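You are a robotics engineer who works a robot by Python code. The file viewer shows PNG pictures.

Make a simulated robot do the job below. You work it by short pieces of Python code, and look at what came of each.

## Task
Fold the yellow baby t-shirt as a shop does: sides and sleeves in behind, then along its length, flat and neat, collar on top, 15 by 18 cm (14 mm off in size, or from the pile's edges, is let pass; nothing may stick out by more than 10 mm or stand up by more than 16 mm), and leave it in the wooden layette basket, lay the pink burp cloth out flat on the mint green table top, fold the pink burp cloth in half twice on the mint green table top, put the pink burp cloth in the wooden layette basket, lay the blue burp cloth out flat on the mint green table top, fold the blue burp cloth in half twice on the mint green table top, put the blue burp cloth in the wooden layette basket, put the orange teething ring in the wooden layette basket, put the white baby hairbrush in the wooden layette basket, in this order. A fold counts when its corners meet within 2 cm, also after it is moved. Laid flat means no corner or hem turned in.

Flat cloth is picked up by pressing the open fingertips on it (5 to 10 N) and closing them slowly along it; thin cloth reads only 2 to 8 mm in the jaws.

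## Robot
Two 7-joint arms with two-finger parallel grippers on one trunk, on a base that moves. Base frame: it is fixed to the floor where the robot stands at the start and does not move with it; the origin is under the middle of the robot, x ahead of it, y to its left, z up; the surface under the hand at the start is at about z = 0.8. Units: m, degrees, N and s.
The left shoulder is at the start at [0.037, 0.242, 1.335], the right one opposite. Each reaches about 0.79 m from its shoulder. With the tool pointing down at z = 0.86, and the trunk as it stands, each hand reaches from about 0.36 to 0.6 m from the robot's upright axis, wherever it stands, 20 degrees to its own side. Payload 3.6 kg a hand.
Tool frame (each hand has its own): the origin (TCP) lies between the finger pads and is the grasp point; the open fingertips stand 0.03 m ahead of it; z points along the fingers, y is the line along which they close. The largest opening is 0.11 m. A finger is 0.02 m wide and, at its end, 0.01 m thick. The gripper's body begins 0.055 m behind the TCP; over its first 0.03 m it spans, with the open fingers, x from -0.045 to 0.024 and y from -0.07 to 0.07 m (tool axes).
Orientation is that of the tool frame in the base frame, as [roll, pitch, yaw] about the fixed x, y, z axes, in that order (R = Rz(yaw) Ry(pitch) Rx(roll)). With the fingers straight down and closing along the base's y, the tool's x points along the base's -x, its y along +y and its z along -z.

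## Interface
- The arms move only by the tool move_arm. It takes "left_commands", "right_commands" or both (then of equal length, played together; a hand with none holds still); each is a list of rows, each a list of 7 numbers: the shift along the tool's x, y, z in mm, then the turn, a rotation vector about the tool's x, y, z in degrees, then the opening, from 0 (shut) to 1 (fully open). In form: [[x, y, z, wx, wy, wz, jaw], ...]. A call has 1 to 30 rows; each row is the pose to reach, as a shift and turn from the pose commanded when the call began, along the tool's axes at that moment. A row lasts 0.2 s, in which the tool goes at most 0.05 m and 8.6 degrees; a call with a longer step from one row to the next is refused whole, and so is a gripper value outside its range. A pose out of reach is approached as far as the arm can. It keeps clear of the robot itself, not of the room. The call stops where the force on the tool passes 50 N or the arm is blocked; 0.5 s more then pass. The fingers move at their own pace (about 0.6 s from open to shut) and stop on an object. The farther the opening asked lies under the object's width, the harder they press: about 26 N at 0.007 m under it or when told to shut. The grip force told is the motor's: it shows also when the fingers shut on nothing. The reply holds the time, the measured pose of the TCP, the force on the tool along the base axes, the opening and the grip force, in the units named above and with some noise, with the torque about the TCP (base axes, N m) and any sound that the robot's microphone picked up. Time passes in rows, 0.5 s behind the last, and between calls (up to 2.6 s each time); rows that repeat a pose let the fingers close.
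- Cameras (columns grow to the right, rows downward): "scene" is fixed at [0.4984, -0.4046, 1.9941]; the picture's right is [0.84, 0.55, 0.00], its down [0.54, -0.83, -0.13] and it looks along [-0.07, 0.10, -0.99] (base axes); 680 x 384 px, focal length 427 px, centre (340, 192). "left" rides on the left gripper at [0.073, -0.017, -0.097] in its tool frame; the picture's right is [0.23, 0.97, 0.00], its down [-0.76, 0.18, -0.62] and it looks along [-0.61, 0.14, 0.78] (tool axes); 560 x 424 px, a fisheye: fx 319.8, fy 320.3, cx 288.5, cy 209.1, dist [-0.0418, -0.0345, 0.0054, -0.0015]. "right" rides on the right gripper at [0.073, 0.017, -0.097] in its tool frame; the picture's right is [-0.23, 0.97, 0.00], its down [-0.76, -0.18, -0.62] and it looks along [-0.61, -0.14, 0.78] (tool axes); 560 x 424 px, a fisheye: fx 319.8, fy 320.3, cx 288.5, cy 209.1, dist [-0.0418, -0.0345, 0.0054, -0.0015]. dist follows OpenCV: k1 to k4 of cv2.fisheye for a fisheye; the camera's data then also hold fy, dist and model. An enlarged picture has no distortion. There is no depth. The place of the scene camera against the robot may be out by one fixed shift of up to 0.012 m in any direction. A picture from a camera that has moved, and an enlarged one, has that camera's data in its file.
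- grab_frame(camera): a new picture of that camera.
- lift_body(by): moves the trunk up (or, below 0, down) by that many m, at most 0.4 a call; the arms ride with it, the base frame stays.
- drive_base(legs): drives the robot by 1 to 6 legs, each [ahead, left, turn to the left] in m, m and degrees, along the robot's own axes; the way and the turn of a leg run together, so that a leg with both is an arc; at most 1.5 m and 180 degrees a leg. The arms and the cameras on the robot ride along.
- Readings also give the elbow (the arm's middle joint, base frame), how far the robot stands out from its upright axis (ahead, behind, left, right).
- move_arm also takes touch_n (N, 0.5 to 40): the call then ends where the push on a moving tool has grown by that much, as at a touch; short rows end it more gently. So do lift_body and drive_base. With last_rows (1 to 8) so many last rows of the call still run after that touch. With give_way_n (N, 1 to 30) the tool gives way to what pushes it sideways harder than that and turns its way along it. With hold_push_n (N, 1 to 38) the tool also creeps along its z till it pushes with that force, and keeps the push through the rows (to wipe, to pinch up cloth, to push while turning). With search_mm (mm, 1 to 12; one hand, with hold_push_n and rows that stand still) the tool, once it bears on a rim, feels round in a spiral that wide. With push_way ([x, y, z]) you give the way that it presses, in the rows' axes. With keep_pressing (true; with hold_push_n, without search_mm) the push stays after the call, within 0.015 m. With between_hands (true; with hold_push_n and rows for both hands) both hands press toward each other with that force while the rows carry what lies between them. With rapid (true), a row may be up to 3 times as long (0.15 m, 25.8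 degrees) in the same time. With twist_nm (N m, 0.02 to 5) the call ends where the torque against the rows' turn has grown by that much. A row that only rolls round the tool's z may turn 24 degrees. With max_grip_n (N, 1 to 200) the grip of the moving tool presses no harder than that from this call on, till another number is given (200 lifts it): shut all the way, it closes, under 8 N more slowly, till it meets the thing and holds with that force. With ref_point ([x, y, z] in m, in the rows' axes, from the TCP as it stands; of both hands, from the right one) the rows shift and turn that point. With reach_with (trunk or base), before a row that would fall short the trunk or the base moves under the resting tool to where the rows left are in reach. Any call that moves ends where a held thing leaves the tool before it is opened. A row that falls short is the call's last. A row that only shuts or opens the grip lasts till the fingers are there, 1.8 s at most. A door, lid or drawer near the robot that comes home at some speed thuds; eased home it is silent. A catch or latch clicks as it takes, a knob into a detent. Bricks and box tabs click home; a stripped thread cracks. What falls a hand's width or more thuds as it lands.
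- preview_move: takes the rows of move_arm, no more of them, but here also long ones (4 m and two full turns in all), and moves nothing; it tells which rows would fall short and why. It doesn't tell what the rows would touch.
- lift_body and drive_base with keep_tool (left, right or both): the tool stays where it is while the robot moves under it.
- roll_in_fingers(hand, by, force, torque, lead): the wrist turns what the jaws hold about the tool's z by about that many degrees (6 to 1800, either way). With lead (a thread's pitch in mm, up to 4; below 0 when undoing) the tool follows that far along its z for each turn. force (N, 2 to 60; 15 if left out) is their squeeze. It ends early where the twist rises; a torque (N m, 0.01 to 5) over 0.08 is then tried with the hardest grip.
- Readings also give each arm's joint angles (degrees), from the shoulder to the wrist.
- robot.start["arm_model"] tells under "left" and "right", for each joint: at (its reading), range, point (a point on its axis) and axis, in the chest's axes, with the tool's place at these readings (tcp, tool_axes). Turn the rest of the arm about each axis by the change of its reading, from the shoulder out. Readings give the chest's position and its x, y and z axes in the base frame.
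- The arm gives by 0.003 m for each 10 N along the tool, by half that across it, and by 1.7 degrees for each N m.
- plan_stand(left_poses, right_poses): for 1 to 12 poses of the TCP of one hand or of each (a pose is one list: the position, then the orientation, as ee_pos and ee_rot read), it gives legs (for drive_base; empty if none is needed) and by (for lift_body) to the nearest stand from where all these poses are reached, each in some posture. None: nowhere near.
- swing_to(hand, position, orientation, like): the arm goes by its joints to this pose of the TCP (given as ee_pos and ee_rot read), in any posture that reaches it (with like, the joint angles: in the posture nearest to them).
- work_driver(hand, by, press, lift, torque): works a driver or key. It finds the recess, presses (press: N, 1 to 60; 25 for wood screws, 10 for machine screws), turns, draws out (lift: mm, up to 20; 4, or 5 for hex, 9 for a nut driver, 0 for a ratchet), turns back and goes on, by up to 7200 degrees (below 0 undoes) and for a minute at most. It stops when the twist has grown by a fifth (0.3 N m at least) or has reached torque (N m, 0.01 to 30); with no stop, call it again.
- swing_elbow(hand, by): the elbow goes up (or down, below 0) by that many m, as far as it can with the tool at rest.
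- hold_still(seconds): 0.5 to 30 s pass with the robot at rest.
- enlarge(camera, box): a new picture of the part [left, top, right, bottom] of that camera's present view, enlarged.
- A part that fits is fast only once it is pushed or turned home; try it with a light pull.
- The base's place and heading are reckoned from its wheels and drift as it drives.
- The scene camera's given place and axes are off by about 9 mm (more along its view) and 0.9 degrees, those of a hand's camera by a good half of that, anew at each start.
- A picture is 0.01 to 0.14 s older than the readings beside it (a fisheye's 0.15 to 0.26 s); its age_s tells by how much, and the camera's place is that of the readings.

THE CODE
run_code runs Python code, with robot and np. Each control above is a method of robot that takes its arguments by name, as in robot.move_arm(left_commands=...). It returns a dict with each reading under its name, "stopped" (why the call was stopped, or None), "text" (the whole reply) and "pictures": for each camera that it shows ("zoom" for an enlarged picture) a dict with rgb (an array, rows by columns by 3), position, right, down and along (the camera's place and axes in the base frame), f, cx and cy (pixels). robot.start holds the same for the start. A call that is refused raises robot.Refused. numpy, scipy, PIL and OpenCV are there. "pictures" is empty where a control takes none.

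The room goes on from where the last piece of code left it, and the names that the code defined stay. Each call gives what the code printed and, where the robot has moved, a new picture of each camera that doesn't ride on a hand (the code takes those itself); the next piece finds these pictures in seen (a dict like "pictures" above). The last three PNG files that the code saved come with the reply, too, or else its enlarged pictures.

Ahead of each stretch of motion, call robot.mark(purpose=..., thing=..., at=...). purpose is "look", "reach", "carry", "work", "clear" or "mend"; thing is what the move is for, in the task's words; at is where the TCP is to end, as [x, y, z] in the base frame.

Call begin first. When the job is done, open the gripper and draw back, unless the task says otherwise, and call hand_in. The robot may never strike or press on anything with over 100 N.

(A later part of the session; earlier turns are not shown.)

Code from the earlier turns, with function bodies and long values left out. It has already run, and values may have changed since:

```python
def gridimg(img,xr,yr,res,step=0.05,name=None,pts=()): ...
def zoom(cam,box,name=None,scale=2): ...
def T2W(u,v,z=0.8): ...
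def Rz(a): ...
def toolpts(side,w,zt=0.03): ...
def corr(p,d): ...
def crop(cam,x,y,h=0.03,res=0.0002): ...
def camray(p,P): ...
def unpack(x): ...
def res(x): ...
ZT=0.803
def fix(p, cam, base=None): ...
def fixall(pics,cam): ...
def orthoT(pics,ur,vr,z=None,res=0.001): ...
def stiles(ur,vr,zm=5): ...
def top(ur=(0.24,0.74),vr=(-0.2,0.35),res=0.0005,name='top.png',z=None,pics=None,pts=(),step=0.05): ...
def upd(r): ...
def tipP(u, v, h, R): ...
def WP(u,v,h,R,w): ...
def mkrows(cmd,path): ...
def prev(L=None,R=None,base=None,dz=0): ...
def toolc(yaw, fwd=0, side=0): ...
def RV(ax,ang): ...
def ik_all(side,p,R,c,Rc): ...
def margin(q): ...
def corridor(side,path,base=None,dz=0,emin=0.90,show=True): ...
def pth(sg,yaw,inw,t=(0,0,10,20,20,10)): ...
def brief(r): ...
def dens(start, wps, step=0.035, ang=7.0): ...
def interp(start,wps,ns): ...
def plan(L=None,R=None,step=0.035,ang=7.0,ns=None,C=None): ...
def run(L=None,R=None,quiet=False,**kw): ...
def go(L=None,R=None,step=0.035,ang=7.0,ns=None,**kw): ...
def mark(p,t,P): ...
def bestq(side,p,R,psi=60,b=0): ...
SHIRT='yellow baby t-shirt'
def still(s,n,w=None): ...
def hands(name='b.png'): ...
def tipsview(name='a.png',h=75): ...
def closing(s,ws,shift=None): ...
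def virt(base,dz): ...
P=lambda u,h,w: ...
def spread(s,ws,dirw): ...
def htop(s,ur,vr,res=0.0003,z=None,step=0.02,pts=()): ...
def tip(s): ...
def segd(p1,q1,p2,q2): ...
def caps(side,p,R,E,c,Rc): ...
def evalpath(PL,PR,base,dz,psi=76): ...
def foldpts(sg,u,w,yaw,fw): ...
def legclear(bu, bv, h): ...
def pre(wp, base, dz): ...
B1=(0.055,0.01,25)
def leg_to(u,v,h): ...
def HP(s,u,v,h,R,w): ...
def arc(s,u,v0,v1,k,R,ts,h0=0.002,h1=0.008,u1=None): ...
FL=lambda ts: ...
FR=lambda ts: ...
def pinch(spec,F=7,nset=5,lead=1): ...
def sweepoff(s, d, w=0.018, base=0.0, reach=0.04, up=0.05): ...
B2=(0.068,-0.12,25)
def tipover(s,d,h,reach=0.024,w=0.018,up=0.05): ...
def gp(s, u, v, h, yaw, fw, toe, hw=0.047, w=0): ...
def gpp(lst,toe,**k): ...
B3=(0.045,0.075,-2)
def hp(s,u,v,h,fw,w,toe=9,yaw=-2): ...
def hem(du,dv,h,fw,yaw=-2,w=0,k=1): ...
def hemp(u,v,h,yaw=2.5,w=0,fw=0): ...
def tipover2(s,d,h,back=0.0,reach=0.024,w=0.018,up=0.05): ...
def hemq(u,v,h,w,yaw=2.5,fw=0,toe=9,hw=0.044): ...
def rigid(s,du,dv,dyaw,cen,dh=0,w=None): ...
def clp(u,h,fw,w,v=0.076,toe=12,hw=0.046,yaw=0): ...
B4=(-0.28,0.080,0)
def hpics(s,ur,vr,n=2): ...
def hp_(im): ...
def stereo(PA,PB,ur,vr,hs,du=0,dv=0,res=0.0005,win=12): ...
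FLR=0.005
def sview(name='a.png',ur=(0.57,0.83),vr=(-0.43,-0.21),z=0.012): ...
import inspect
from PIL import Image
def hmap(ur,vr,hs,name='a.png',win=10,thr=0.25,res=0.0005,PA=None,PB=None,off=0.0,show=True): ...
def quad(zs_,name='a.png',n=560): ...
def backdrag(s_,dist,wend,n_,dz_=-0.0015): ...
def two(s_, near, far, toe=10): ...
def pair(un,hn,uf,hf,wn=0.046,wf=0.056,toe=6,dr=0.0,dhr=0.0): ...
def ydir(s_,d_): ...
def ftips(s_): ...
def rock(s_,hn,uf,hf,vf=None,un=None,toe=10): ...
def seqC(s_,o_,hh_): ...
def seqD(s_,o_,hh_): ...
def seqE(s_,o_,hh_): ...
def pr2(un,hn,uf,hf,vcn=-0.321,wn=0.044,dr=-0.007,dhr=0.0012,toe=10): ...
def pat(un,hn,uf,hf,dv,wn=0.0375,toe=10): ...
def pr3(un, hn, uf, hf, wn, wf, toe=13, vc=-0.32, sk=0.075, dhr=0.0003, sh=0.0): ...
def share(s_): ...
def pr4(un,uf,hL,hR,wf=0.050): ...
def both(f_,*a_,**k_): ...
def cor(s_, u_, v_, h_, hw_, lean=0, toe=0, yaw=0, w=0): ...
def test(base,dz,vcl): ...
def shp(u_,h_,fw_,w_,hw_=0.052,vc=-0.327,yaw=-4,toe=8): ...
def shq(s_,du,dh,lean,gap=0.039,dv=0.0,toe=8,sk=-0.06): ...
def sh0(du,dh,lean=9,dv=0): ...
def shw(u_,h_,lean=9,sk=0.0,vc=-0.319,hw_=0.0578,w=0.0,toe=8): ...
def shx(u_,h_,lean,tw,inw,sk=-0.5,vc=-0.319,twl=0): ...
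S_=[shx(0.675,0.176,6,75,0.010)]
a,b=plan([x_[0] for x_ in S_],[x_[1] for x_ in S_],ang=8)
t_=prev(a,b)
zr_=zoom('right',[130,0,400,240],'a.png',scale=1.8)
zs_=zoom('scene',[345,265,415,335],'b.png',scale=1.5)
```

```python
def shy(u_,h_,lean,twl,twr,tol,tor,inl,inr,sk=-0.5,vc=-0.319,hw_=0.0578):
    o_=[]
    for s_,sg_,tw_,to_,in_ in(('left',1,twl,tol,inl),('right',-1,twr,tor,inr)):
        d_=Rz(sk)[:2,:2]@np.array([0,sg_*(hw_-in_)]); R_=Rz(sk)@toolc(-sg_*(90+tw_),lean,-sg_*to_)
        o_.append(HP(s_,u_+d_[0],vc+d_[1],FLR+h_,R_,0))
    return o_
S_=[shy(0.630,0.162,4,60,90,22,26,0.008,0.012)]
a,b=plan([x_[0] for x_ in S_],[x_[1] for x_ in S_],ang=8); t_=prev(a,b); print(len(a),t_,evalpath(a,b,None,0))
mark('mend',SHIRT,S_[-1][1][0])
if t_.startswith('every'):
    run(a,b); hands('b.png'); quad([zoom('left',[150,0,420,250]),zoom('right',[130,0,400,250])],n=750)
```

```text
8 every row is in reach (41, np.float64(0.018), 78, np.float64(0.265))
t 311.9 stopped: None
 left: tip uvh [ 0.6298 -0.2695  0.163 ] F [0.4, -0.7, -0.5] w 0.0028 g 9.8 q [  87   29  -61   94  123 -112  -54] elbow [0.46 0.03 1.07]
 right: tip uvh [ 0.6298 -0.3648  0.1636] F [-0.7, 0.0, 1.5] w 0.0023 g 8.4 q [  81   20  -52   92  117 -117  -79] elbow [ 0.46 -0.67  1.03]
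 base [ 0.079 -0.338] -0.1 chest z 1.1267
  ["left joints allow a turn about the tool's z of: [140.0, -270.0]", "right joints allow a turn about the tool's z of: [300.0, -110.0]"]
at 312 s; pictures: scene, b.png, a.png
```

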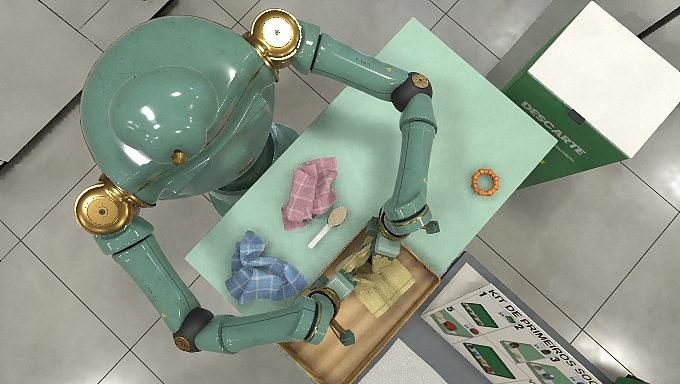

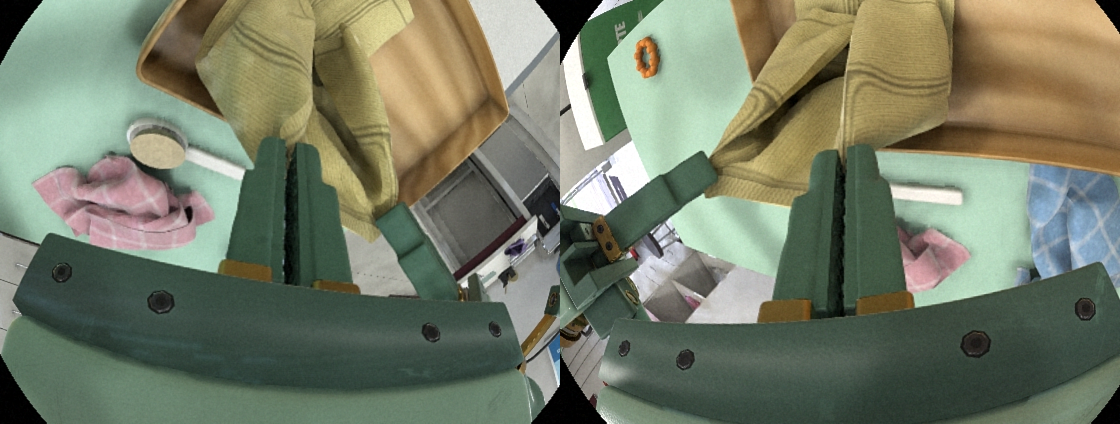

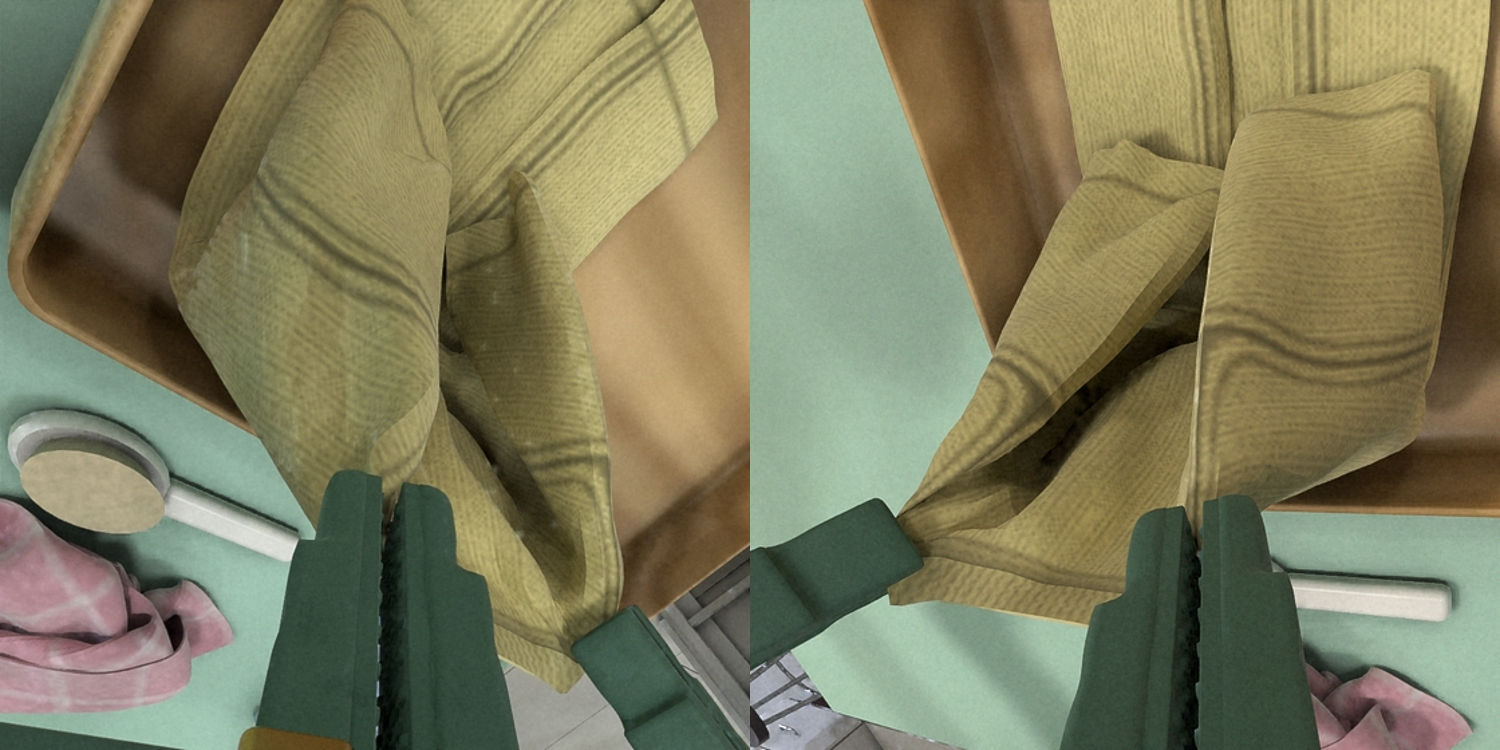

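```python
top((0.56,0.84),(-0.43,-0.20),0.0003,'top.png',step=0.02,z=ZT+0.02)
ur=(0.58,0.76); vr=(-0.42,-0.22)
PA_=hpics('left',ur,vr,1); PB_=hpics('right',ur,vr,1)
Image.fromarray(np.vstack([np.hstack([np.array(gridimg(orthoT(P_,ur,vr,ZT+h_,0.0004),ur,vr,0.0004,step=0.02)) for P_ in(PA_,PB_)]) for h_ in(0.008,0.035)])).save('a.png')
```

```text
at 312 s; pictures: top.png, a.png
```

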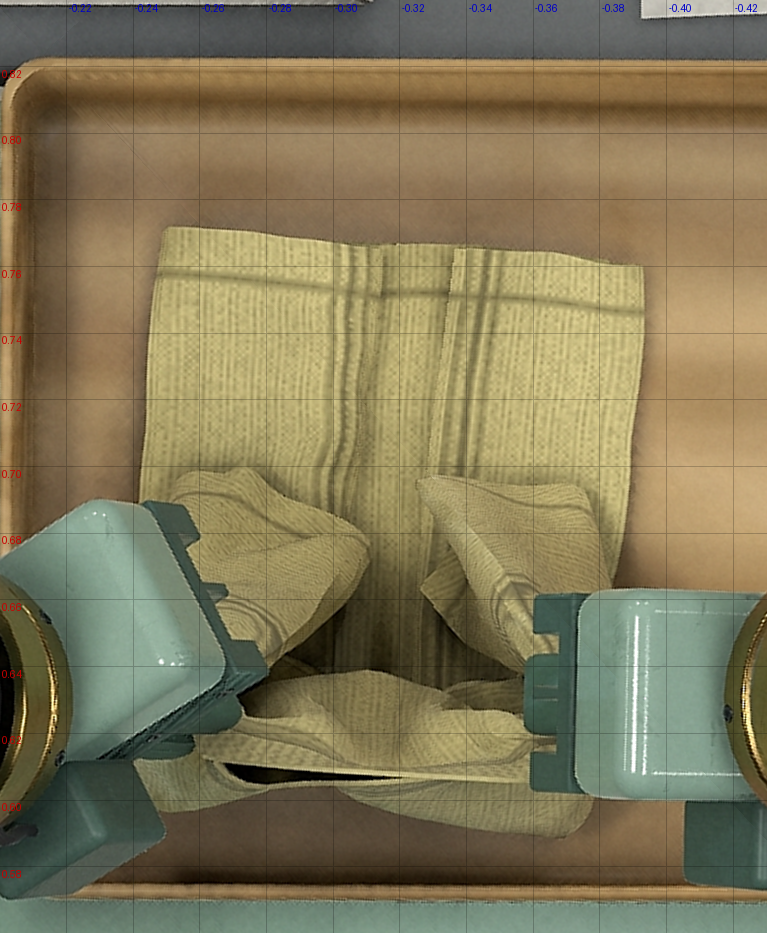

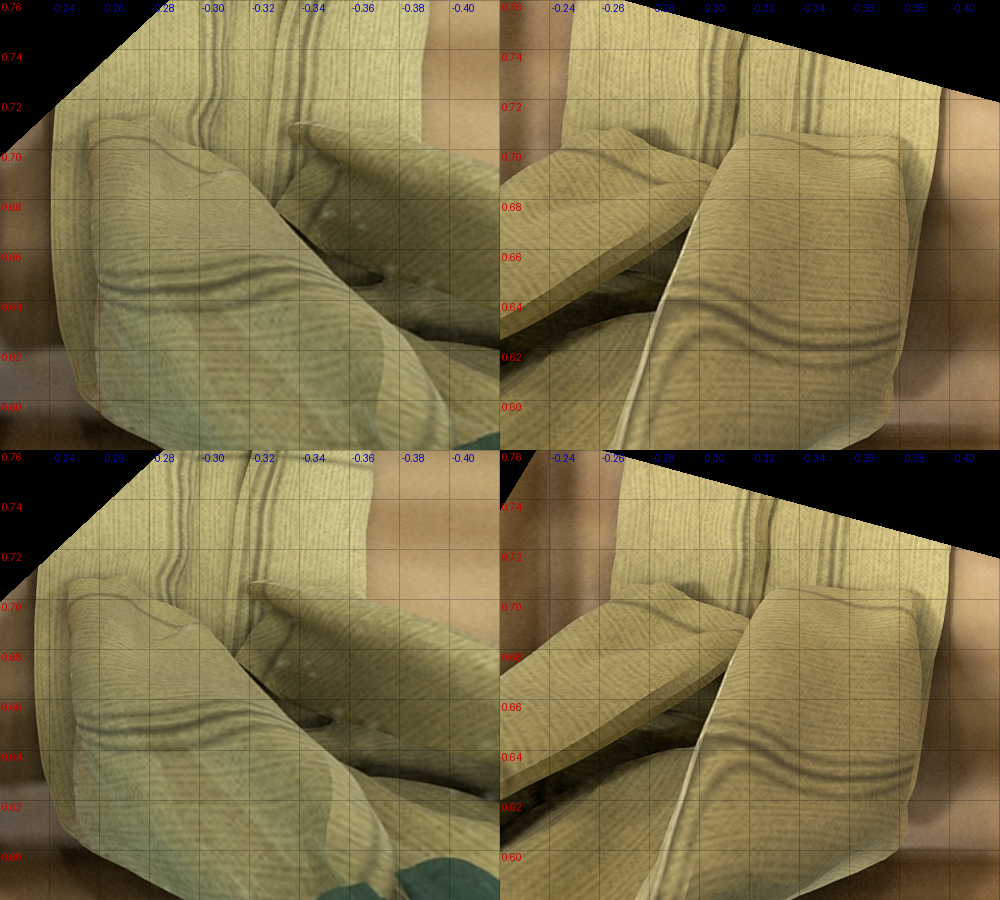

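```python
def ev(P_,base,dz): return tuple(round(float(y_),3) for y_ in evalpath([x_[0] for x_ in P_],[x_[1] for x_ in P_],base,dz))
VS=0.08
def shl(u_,h_,lean,tw=0,toe=8): return shy(u_,h_-FLR,lean,tw,tw,toe,toe,0,0,sk=0,vc=VS)
for bu_,dz_ in((-0.05,0.05),(-0.05,0.10),(-0.05,0.15),(0.0,0.10),(-0.02,0.10)):
    print(bu_,dz_,[(u_,h_,l_,ev([shl(u_,h_,l_)],(bu_,VS,0),dz_)[::2]) for u_,h_,l_ in((0.62,0.36,20),(0.62,0.36,35),(0.60,0.30,20),(0.48,0.16,15),(0.335,0.01,0),(0.335,0.01,15),(0.64,0.0,5))])
```

```text
-0.05 0.05 [(0.62, 0.36, 20, (30.0, 49.0)), (0.62, 0.36, 35, (40.0, 74.0)), (0.6, 0.3, 20, (38.0, 66.0)), (0.48, 0.16, 15, (41.0, 102.0)), (0.335, 0.01, 0, (28.0, 115.0)), (0.335, 0.01, 15, (18.0, 125.0)), (0.64, 0.0, 5, (-99.0, 0.0))]
-0.05 0.1 [(0.62, 0.36, 20, (31.0, 51.0)), (0.62, 0.36, 35, (41.0, 74.0)), (0.6, 0.3, 20, (37.0, 66.0)), (0.48, 0.16, 15, (45.0, 98.0)), (0.335, 0.01, 0, (36.0, 107.0)), (0.335, 0.01, 15, (27.0, 117.0)), (0.64, 0.0, 5, (-99.0, 0.0))]
-0.05 0.15 [(0.62, 0.36, 20, (31.0, 50.0)), (0.62, 0.36, 35, (40.0, 73.0)), (0.6, 0.3, 20, (36.0, 62.0)), (0.48, 0.16, 15, (47.0, 92.0)), (0.335, 0.01, 0, (46.0, 97.0)), (0.335, 0.01, 15, (37.0, 107.0)), (0.64, 0.0, 5, (-99.0, 0.0))]
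0.0 0.1 [(0.62, 0.36, 20, (40.0, 72.0)), (0.62, 0.36, 35, (46.0, 89.0)), (0.6, 0.3, 20, (44.0, 83.0)), (0.48, 0.16, 15, (33.0, 110.0)), (0.335, 0.01, 0, (27.0, 116.0)), (0.335, 0.01, 15, (19.0, 124.0)), (0.64, 0.0, 5, (-99.0, 0.0))]
-0.02 0.1 [(0.62, 0.36, 20, (37.0, 64.0)), (0.62, 0.36, 35, (44.0, 84.0)), (0.6, 0.3, 20, (41.0, 76.0)), (0.48, 0.16, 15, (38.0, 106.0)), (0.335, 0.01, 0, (31.0, 113.0)), (0.335, 0.01, 15, (22.0, 121.0)), (0.64, 0.0, 5, (-99.0, 0.0))]
at 312 s; pictures: none, as the robot has not moved
```

```python
S_=[shy(0.665,0.23,10,10,20,10,10,0.002,0.002),shy(0.680,0.345,22,-35,-30,6,6,0.002,0.002)]
a,b=plan([x_[0] for x_ in S_],[x_[1] for x_ in S_],ang=8,step=0.03); t_=prev(a,b); print(len(a),t_,evalpath(a,b,None,0),legclear(-0.01,0.08,0))
mark('mend',SHIRT,S_[-1][0][0])
if t_.startswith('every'):
    run(a,b); r_=upd(robot.lift_body(by=0.05)); brief(r_); hands('b.png')
```

```text
16 every row is in reach (36, np.float64(-0.01), 73, np.float64(0.257)) 0.10652946437965904
t 315.7 stopped: None
 left: tip uvh [ 0.68   -0.264   0.3453] F [-0.1, -0.5, -0.7] w 0.0028 g 9.9 q [ 126   22  -84   79  130 -112   40] elbow [ 0.45 -0.01  1.25]
 right: tip uvh [ 0.6789 -0.3756  0.3473] F [-0.9, 0.6, 0.6] w 0.0022 g 8.2 q [ 124   14  -80   74  129 -116   39] elbow [ 0.46 -0.63  1.25]
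 base [ 0.079 -0.338] -0.1 chest z 1.1276
  ["left joints allow a turn about the tool's z of: [240.0, -170.0]", "right joints allow a turn about the tool's z of: [160.0, -240.0]"]
t 317.0 stopped: None
 left: tip uvh [ 0.6816 -0.2637  0.394 ] F [0.4, -0.4, -0.8] w 0.0028 g 9.7 q [ 123   20  -84   74  130 -112   36] elbow [ 0.43 -0.02  1.3 ]
 right: tip uvh [ 0.6809 -0.3754  0.3943] F [-0.6, 0.0, 1.3] w 0.0022 g 8.6 q [ 122   12  -81   68  128 -114   34] elbow [ 0.44 -0.62  1.3 ]
 base [ 0.079 -0.338] -0.1 chest z 1.1737
at 317 s; pictures: scene, b.png
```

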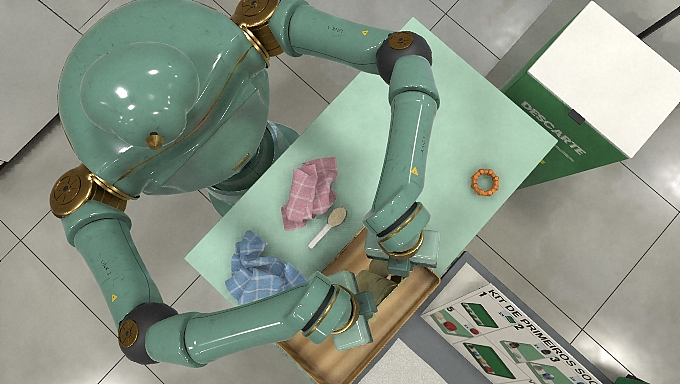

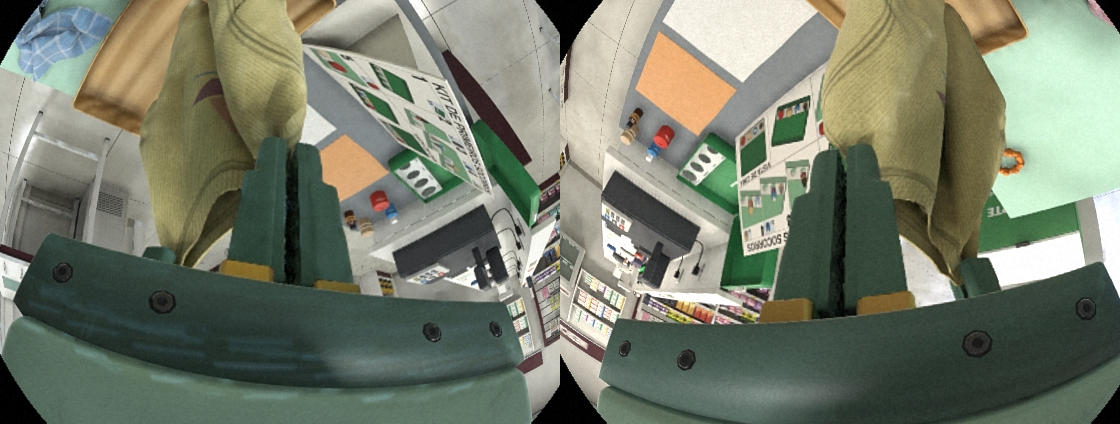

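```python
mark('mend',SHIRT,T2W(0.59,0.13,ZT+0.42))
r_=upd(robot.drive_base(legs=[leg_to(-0.01,0.07,0)])); brief(r_)
zoom('scene',[390,60,560,200],'a.png',scale=1.6); hands('b.png')
```

```text
t 320.9 stopped: None
 left: tip uvh [0.5907 0.1475 0.3954] F [0.3, -0.4, -0.6] w 0.0028 g 9.9 q [ 123   20  -84   74  130 -112   36] elbow [0.34 0.39 1.3 ]
 right: tip uvh [0.5903 0.0364 0.3961] F [-0.9, 0.2, 1.0] w 0.0022 g 8.4 q [ 122   12  -81   68  128 -114   34] elbow [ 0.35 -0.21  1.3 ]
 base [-0.008  0.07 ] -0.1 chest z 1.1739
at 322 s; pictures: scene, a.png, b.png
```

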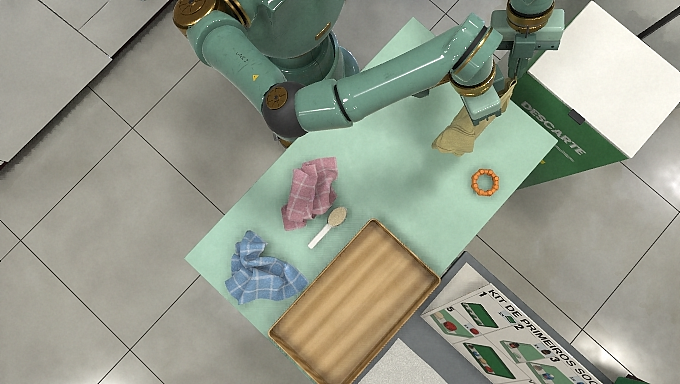

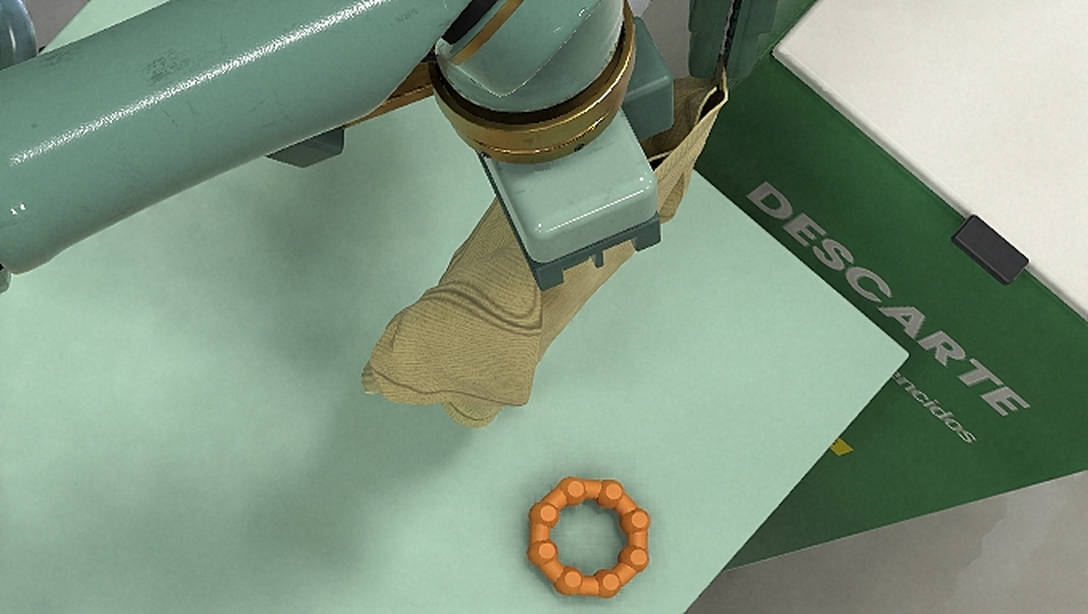

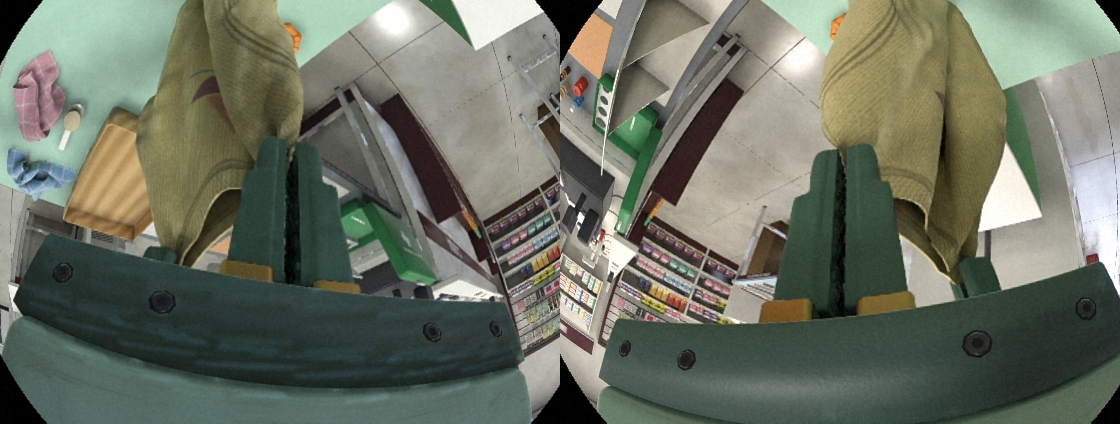

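```python
VS=0.085
def shl(u_,h_,lean,tw=0,toe=7,inw=0.001): return shy(u_,h_-FLR,lean,tw,tw,toe,toe,inw,inw,sk=0,vc=VS)
S_=[shl(0.620,0.335,24,-32),shl(0.59,0.29,22,-32),shl(0.47,0.175,16,-32),shl(0.37,0.075,12,-25),shl(0.322,0.035,10,-8)]
a,b=plan([x_[0] for x_ in S_],[x_[1] for x_ in S_],step=0.025); t_=prev(a,b); print(len(a),t_,evalpath(a,b,None,0))
mark('mend',SHIRT,S_[-1][0][0])
if t_.startswith('every'):
    run(a,b); top((0.26,0.76),(-0.17,0.33),0.0005,'top.png',step=0.02); hands('b.png')
```

```text
22 every row is in reach (9, np.float64(-0.008), 70, np.float64(0.049))
t 328.4 stopped: None
 left: tip uvh [0.3232 0.142  0.0296] F [0.2, -0.6, -0.4] w 0.0028 g 9.5 q [  86   31 -106  135   82  -94   55] elbow [0.34 0.45 1.1 ]
 right: tip uvh [0.3227 0.0279 0.0312] F [-0.7, 0.1, 1.0] w 0.0022 g 7.9 q [  87   24 -106  131   84  -95   58] elbow [ 0.35 -0.28  1.1 ]
 base [-0.008  0.07 ] -0.1 chest z 1.1739
  ["left joints allow a turn about the tool's z of: [230.0, -120.0]", "right joints allow a turn about the tool's z of: [110.0, -230.0]"]
at 328 s; pictures: scene, top.png, b.png
```

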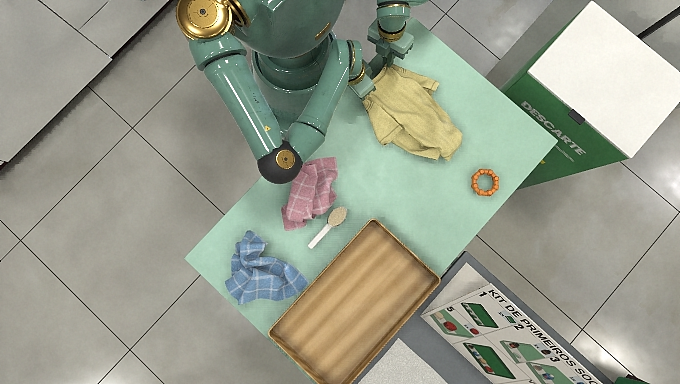

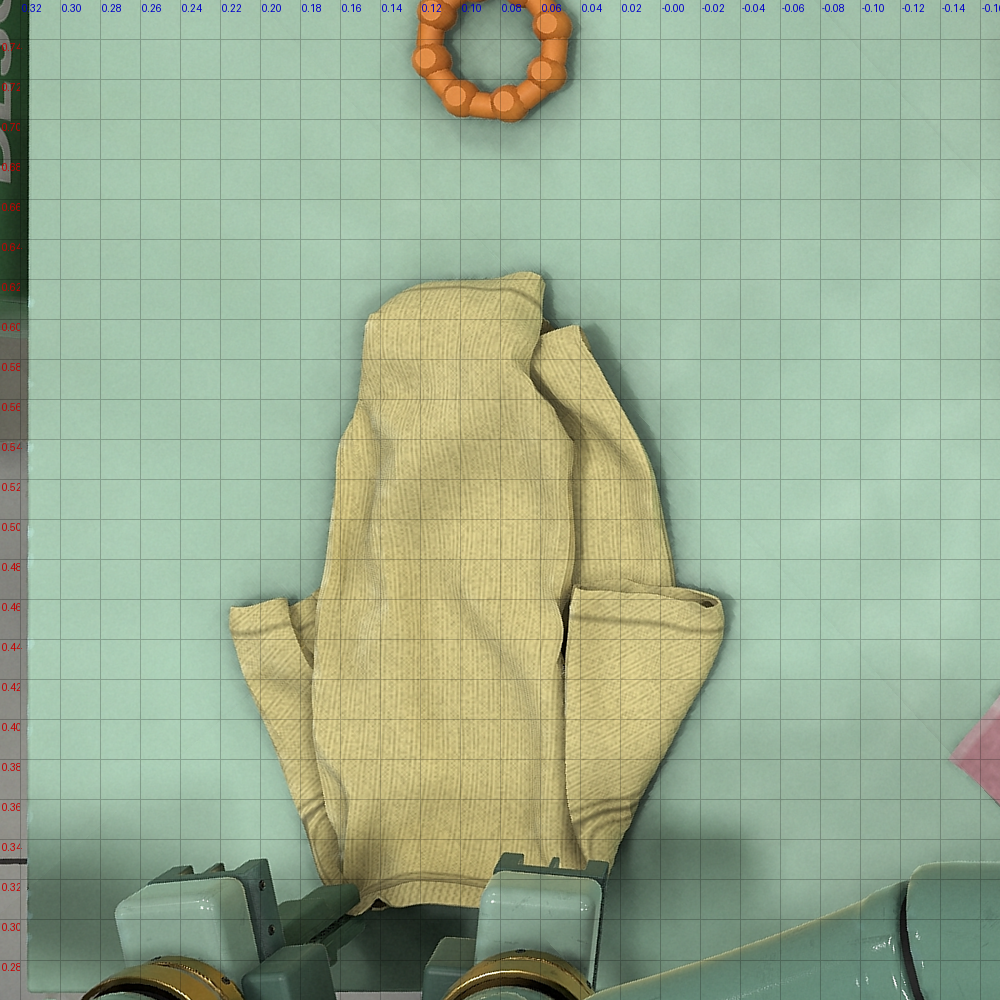

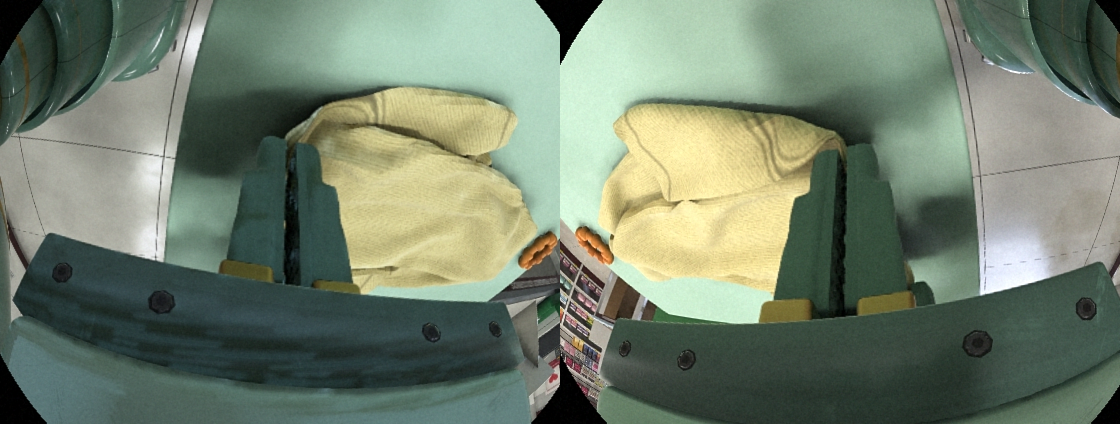

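```python
import linecache
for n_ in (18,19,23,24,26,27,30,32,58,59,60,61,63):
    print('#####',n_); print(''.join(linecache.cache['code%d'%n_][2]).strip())
print(B1,B2,B3,B4)
top((0.28,0.66),(-0.06,0.25),0.0003,'top.png',step=0.02,z=ZT+0.01)
```

```text
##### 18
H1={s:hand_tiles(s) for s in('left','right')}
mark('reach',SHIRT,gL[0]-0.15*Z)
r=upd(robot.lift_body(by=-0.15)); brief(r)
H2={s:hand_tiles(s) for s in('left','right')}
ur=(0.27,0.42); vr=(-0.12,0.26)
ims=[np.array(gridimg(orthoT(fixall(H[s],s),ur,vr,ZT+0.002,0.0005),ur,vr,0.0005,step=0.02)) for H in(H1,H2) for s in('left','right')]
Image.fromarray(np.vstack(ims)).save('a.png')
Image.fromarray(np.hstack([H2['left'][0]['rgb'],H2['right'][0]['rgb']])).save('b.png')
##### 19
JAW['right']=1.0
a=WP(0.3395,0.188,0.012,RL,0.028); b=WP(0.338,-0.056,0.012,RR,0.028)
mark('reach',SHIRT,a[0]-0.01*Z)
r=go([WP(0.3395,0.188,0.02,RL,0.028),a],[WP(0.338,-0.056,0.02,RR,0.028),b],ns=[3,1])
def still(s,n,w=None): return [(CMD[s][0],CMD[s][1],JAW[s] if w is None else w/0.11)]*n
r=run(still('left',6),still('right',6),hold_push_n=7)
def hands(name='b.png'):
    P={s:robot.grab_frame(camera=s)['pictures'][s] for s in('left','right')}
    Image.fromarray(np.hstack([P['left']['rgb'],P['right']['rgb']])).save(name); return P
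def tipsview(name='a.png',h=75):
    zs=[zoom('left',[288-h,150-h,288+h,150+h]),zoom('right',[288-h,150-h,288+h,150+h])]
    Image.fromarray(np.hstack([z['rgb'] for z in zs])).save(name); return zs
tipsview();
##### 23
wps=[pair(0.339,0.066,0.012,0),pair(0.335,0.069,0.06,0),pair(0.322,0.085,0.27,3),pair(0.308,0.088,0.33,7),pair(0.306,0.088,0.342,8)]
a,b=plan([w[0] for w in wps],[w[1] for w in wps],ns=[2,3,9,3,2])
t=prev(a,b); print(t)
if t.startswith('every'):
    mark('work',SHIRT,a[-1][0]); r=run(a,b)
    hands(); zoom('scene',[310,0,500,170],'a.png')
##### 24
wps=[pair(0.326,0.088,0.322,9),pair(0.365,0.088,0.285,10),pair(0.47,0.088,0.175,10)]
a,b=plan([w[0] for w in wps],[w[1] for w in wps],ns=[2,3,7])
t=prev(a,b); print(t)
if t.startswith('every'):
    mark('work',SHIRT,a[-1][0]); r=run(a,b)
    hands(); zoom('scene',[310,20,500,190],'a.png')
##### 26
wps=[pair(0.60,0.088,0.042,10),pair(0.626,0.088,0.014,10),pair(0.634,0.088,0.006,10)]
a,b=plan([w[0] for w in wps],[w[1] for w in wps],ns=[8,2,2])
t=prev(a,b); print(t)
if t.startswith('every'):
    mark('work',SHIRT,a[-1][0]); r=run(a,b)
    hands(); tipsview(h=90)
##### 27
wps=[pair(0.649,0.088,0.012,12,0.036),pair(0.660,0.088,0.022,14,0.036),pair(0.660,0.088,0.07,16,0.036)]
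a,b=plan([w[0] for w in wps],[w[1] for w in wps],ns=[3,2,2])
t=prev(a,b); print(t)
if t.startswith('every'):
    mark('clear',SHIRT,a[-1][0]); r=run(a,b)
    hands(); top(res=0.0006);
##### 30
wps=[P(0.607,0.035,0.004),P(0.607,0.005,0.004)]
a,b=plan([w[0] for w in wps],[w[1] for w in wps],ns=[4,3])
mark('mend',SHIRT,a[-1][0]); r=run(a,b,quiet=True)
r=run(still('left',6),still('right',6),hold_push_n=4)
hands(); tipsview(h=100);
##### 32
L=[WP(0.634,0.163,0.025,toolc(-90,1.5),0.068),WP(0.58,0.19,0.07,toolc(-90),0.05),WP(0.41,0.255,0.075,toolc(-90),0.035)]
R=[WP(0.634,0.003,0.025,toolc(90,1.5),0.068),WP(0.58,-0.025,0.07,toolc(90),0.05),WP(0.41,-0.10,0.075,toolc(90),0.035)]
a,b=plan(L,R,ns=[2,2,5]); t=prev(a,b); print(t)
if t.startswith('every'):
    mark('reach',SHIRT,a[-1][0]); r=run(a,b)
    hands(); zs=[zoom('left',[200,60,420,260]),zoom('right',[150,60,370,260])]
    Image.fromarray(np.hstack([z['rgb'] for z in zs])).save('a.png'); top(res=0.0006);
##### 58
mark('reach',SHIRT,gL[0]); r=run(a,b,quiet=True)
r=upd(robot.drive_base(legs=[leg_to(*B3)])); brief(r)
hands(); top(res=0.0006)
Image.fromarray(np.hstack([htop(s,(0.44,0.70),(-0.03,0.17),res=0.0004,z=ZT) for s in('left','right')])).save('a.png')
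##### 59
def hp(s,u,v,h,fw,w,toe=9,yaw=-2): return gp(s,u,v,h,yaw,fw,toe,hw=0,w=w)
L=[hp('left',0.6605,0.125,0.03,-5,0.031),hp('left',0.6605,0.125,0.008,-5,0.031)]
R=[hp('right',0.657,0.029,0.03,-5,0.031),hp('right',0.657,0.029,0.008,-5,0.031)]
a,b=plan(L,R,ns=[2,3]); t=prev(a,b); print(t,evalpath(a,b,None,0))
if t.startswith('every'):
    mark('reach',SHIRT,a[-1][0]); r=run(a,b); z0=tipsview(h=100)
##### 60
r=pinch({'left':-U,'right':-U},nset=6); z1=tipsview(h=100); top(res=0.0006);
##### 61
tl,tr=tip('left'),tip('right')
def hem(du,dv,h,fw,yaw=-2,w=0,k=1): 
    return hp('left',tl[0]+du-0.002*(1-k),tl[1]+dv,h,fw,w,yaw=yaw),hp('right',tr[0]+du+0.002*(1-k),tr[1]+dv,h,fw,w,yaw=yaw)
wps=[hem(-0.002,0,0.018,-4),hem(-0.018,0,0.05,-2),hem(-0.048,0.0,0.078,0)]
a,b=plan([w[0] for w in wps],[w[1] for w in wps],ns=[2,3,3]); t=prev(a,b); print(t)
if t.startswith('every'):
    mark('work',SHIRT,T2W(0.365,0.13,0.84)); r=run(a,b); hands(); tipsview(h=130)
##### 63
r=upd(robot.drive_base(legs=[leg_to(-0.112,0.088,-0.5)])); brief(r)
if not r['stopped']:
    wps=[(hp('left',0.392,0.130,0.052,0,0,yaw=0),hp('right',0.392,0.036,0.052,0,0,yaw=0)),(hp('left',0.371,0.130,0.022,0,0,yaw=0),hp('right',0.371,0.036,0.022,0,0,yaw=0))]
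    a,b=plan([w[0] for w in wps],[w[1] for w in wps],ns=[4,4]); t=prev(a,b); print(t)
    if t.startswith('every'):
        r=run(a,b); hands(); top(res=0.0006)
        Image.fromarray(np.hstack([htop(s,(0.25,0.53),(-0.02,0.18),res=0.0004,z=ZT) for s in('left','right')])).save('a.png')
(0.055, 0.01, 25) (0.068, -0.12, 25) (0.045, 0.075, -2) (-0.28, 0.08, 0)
at 328 s; pictures: top.png
```

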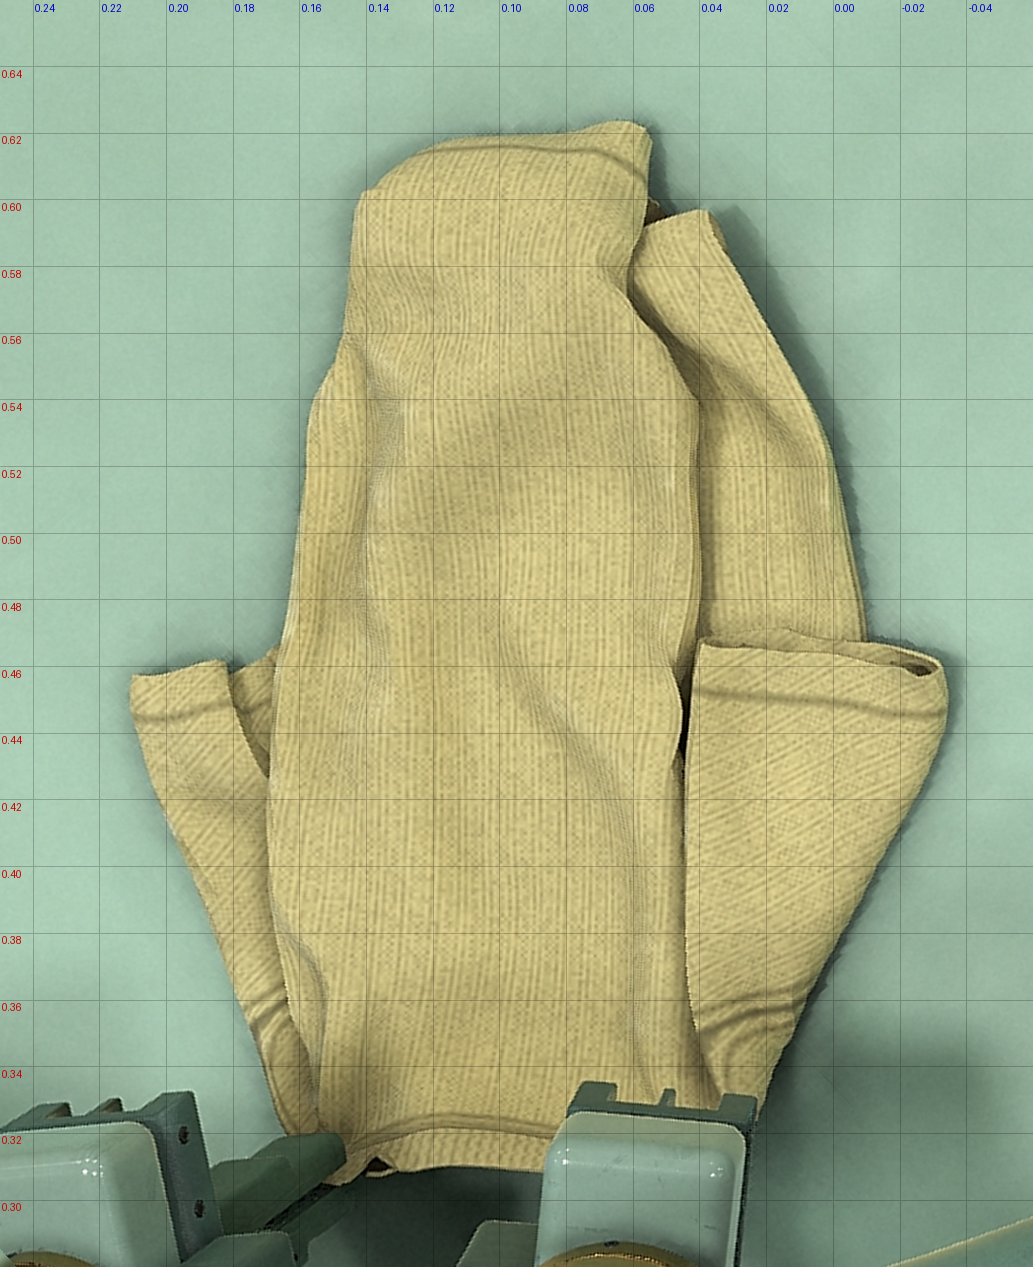

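```python
S_=[shl(0.322,0.008,8,0),[x_[:2]+(0.03/0.11,) for x_ in shl(0.316,0.010,8,0)],[x_[:2]+(0.03/0.11,) for x_ in shl(0.312,0.065,4,0)],
    [HP('left',0.43,0.195,0.065,toolc(-100),0.004),HP('right',0.43,-0.02,0.065,toolc(100),0.004)],
    [HP('left',0.443,0.197,0.045,toolc(-105),0.004),HP('right',0.445,-0.022,0.045,toolc(105),0.004)]]
a,b=plan([x_[0] for x_ in S_],[x_[1] for x_ in S_],ns=[2,2,2,4,2]); t_=prev(a,b); print(len(a),t_)
mark('mend',SHIRT,S_[-1][0][0])
if t_.startswith('every'):
    run(a,b); top((0.26,0.68),(-0.12,0.30),0.0005,'top.png',step=0.02)
    Image.fromarray(np.hstack([htop('left',(0.36,0.52),(0.12,0.26),z=ZT+0.002),htop('right',(0.36,0.52),(-0.08,0.06),z=ZT+0.002)])).save('a.png'); hands()
```

```text
12 every row is in reach
t 331.4 stopped: None
 left: tip uvh [0.4422 0.1964 0.04  ] F [-0.1, -0.7, -0.1] w 0.003 g 0.1 q [  91   34 -100  106  108  -94   -2] elbow [0.34 0.46 1.13]
 right: tip uvh [ 0.4452 -0.0212  0.0421] F [-0.3, 0.1, 0.6] w 0.004 g 0.0 q [ 90  27 -98 103 108 -96   1] elbow [ 0.35 -0.29  1.12]
 base [-0.008  0.07 ] -0.1 chest z 1.1739
  ["left joints allow a turn about the tool's z of: [180.0, -180.0]", "right joints allow a turn about the tool's z of: [190.0, -180.0]"]
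at 331 s; pictures: scene, top.png, a.png, b.png
```

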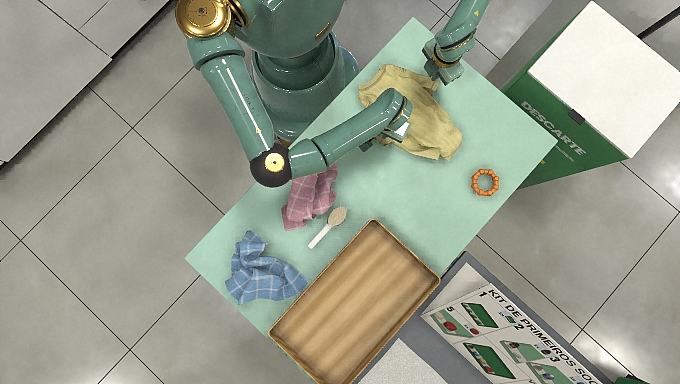

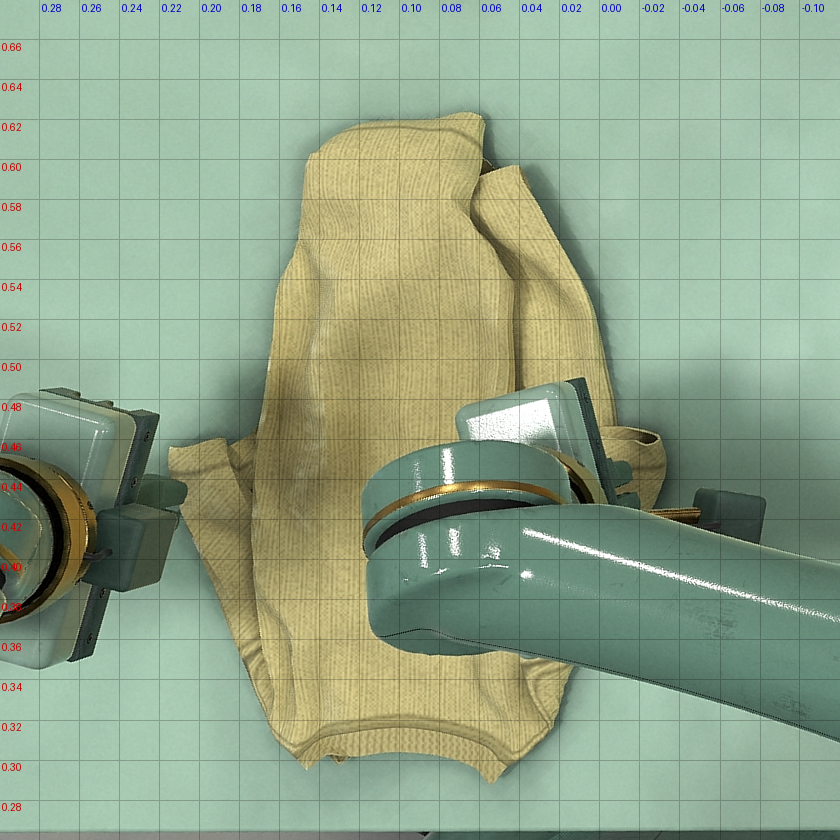

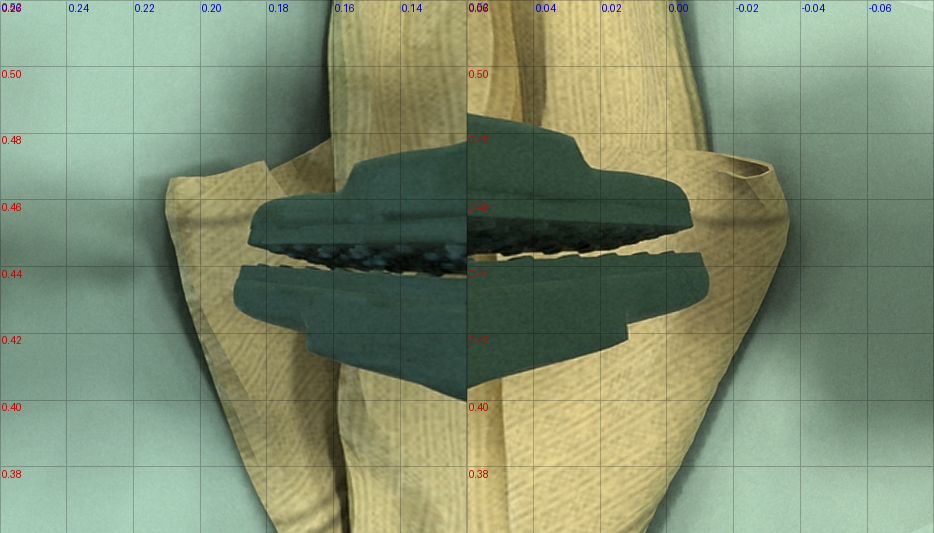

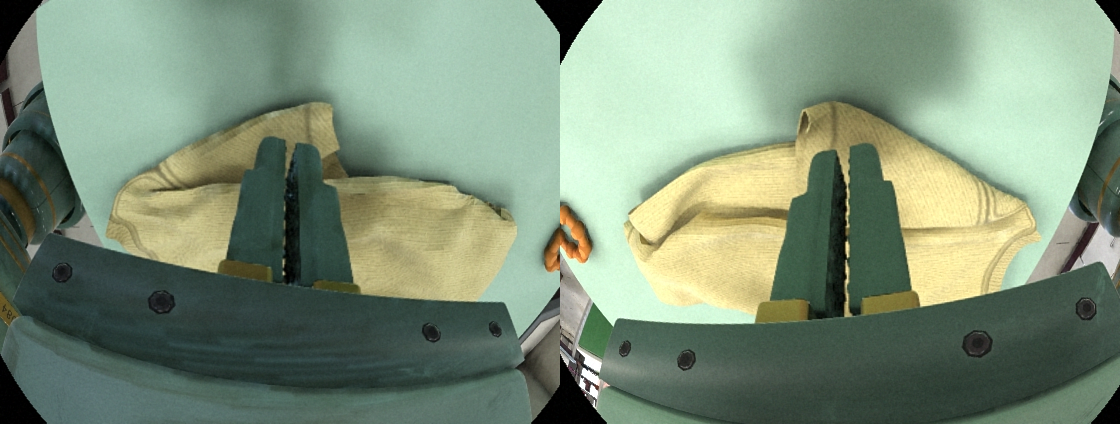

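```python
a,b=plan([HP('left',0.451,0.197,0.004,toolc(-108),0.004)],[HP('right',0.454,-0.023,0.005,toolc(108),0.004)],ns=[3]); run(a,b,quiet=True)
run(still('left',4),still('right',4),hold_push_n=3.5)
hl,hr=tip('left')[2],tip('right')[2]
L_=[WP(0.432,0.240,hl,toolc(-88),0.004),WP(0.405,0.272,hl,toolc(-70),0.004)]; R_=[WP(0.445,-0.060,hr,toolc(88),0.004),WP(0.430,-0.090,hr,toolc(72),0.004)]
a,b=plan(L_,R_,ns=[4,4]); mark('mend',SHIRT,L_[-1][0]); run(a,b,hold_push_n=3.5)
top((0.26,0.68),(-0.16,0.32),0.0005,'top.png',step=0.02); hands()
```

```text
t 333.5 stopped: None
 left: tip uvh [ 0.4523  0.1972 -0.0026] F [-0.6, 0.2, 3.2] w 0.003 g 0.1 q [  86   32 -100  101  101  -90   -9] elbow [0.34 0.45 1.1 ]
 right: tip uvh [ 0.4535 -0.0237 -0.0002] F [-0.3, 0.3, 1.1] w 0.004 g 0.0 q [ 84  26 -98  98 102 -93  -6] elbow [ 0.35 -0.28  1.09]
 base [-0.008  0.07 ] -0.1 chest z 1.174
  ["left joints allow a turn about the tool's z of: [160.0, -180.0]", "right joints allow a turn about the tool's z of: [180.0, -170.0]"]
t 335.6 stopped: None
 left: tip uvh [ 0.4049  0.2712 -0.0023] F [0.3, -1.6, 3.5] w 0.003 g 0.1 q [  86   48 -104  116   97  -87   27] elbow [0.29 0.52 1.11]
 right: tip uvh [ 0.4299 -0.089  -0.0015] F [0.1, 1.2, 4.1] w 0.0038 g 0.0 q [  85   39 -100  108   99  -89   27] elbow [ 0.32 -0.35  1.1 ]
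 base [-0.008  0.07 ] -0.1 chest z 1.1739
  ["left joints allow a turn about the tool's z of: [200.0, -140.0]", "right joints allow a turn about the tool's z of: [150.0, -200.0]"]
at 336 s; pictures: scene, top.png, b.png
```

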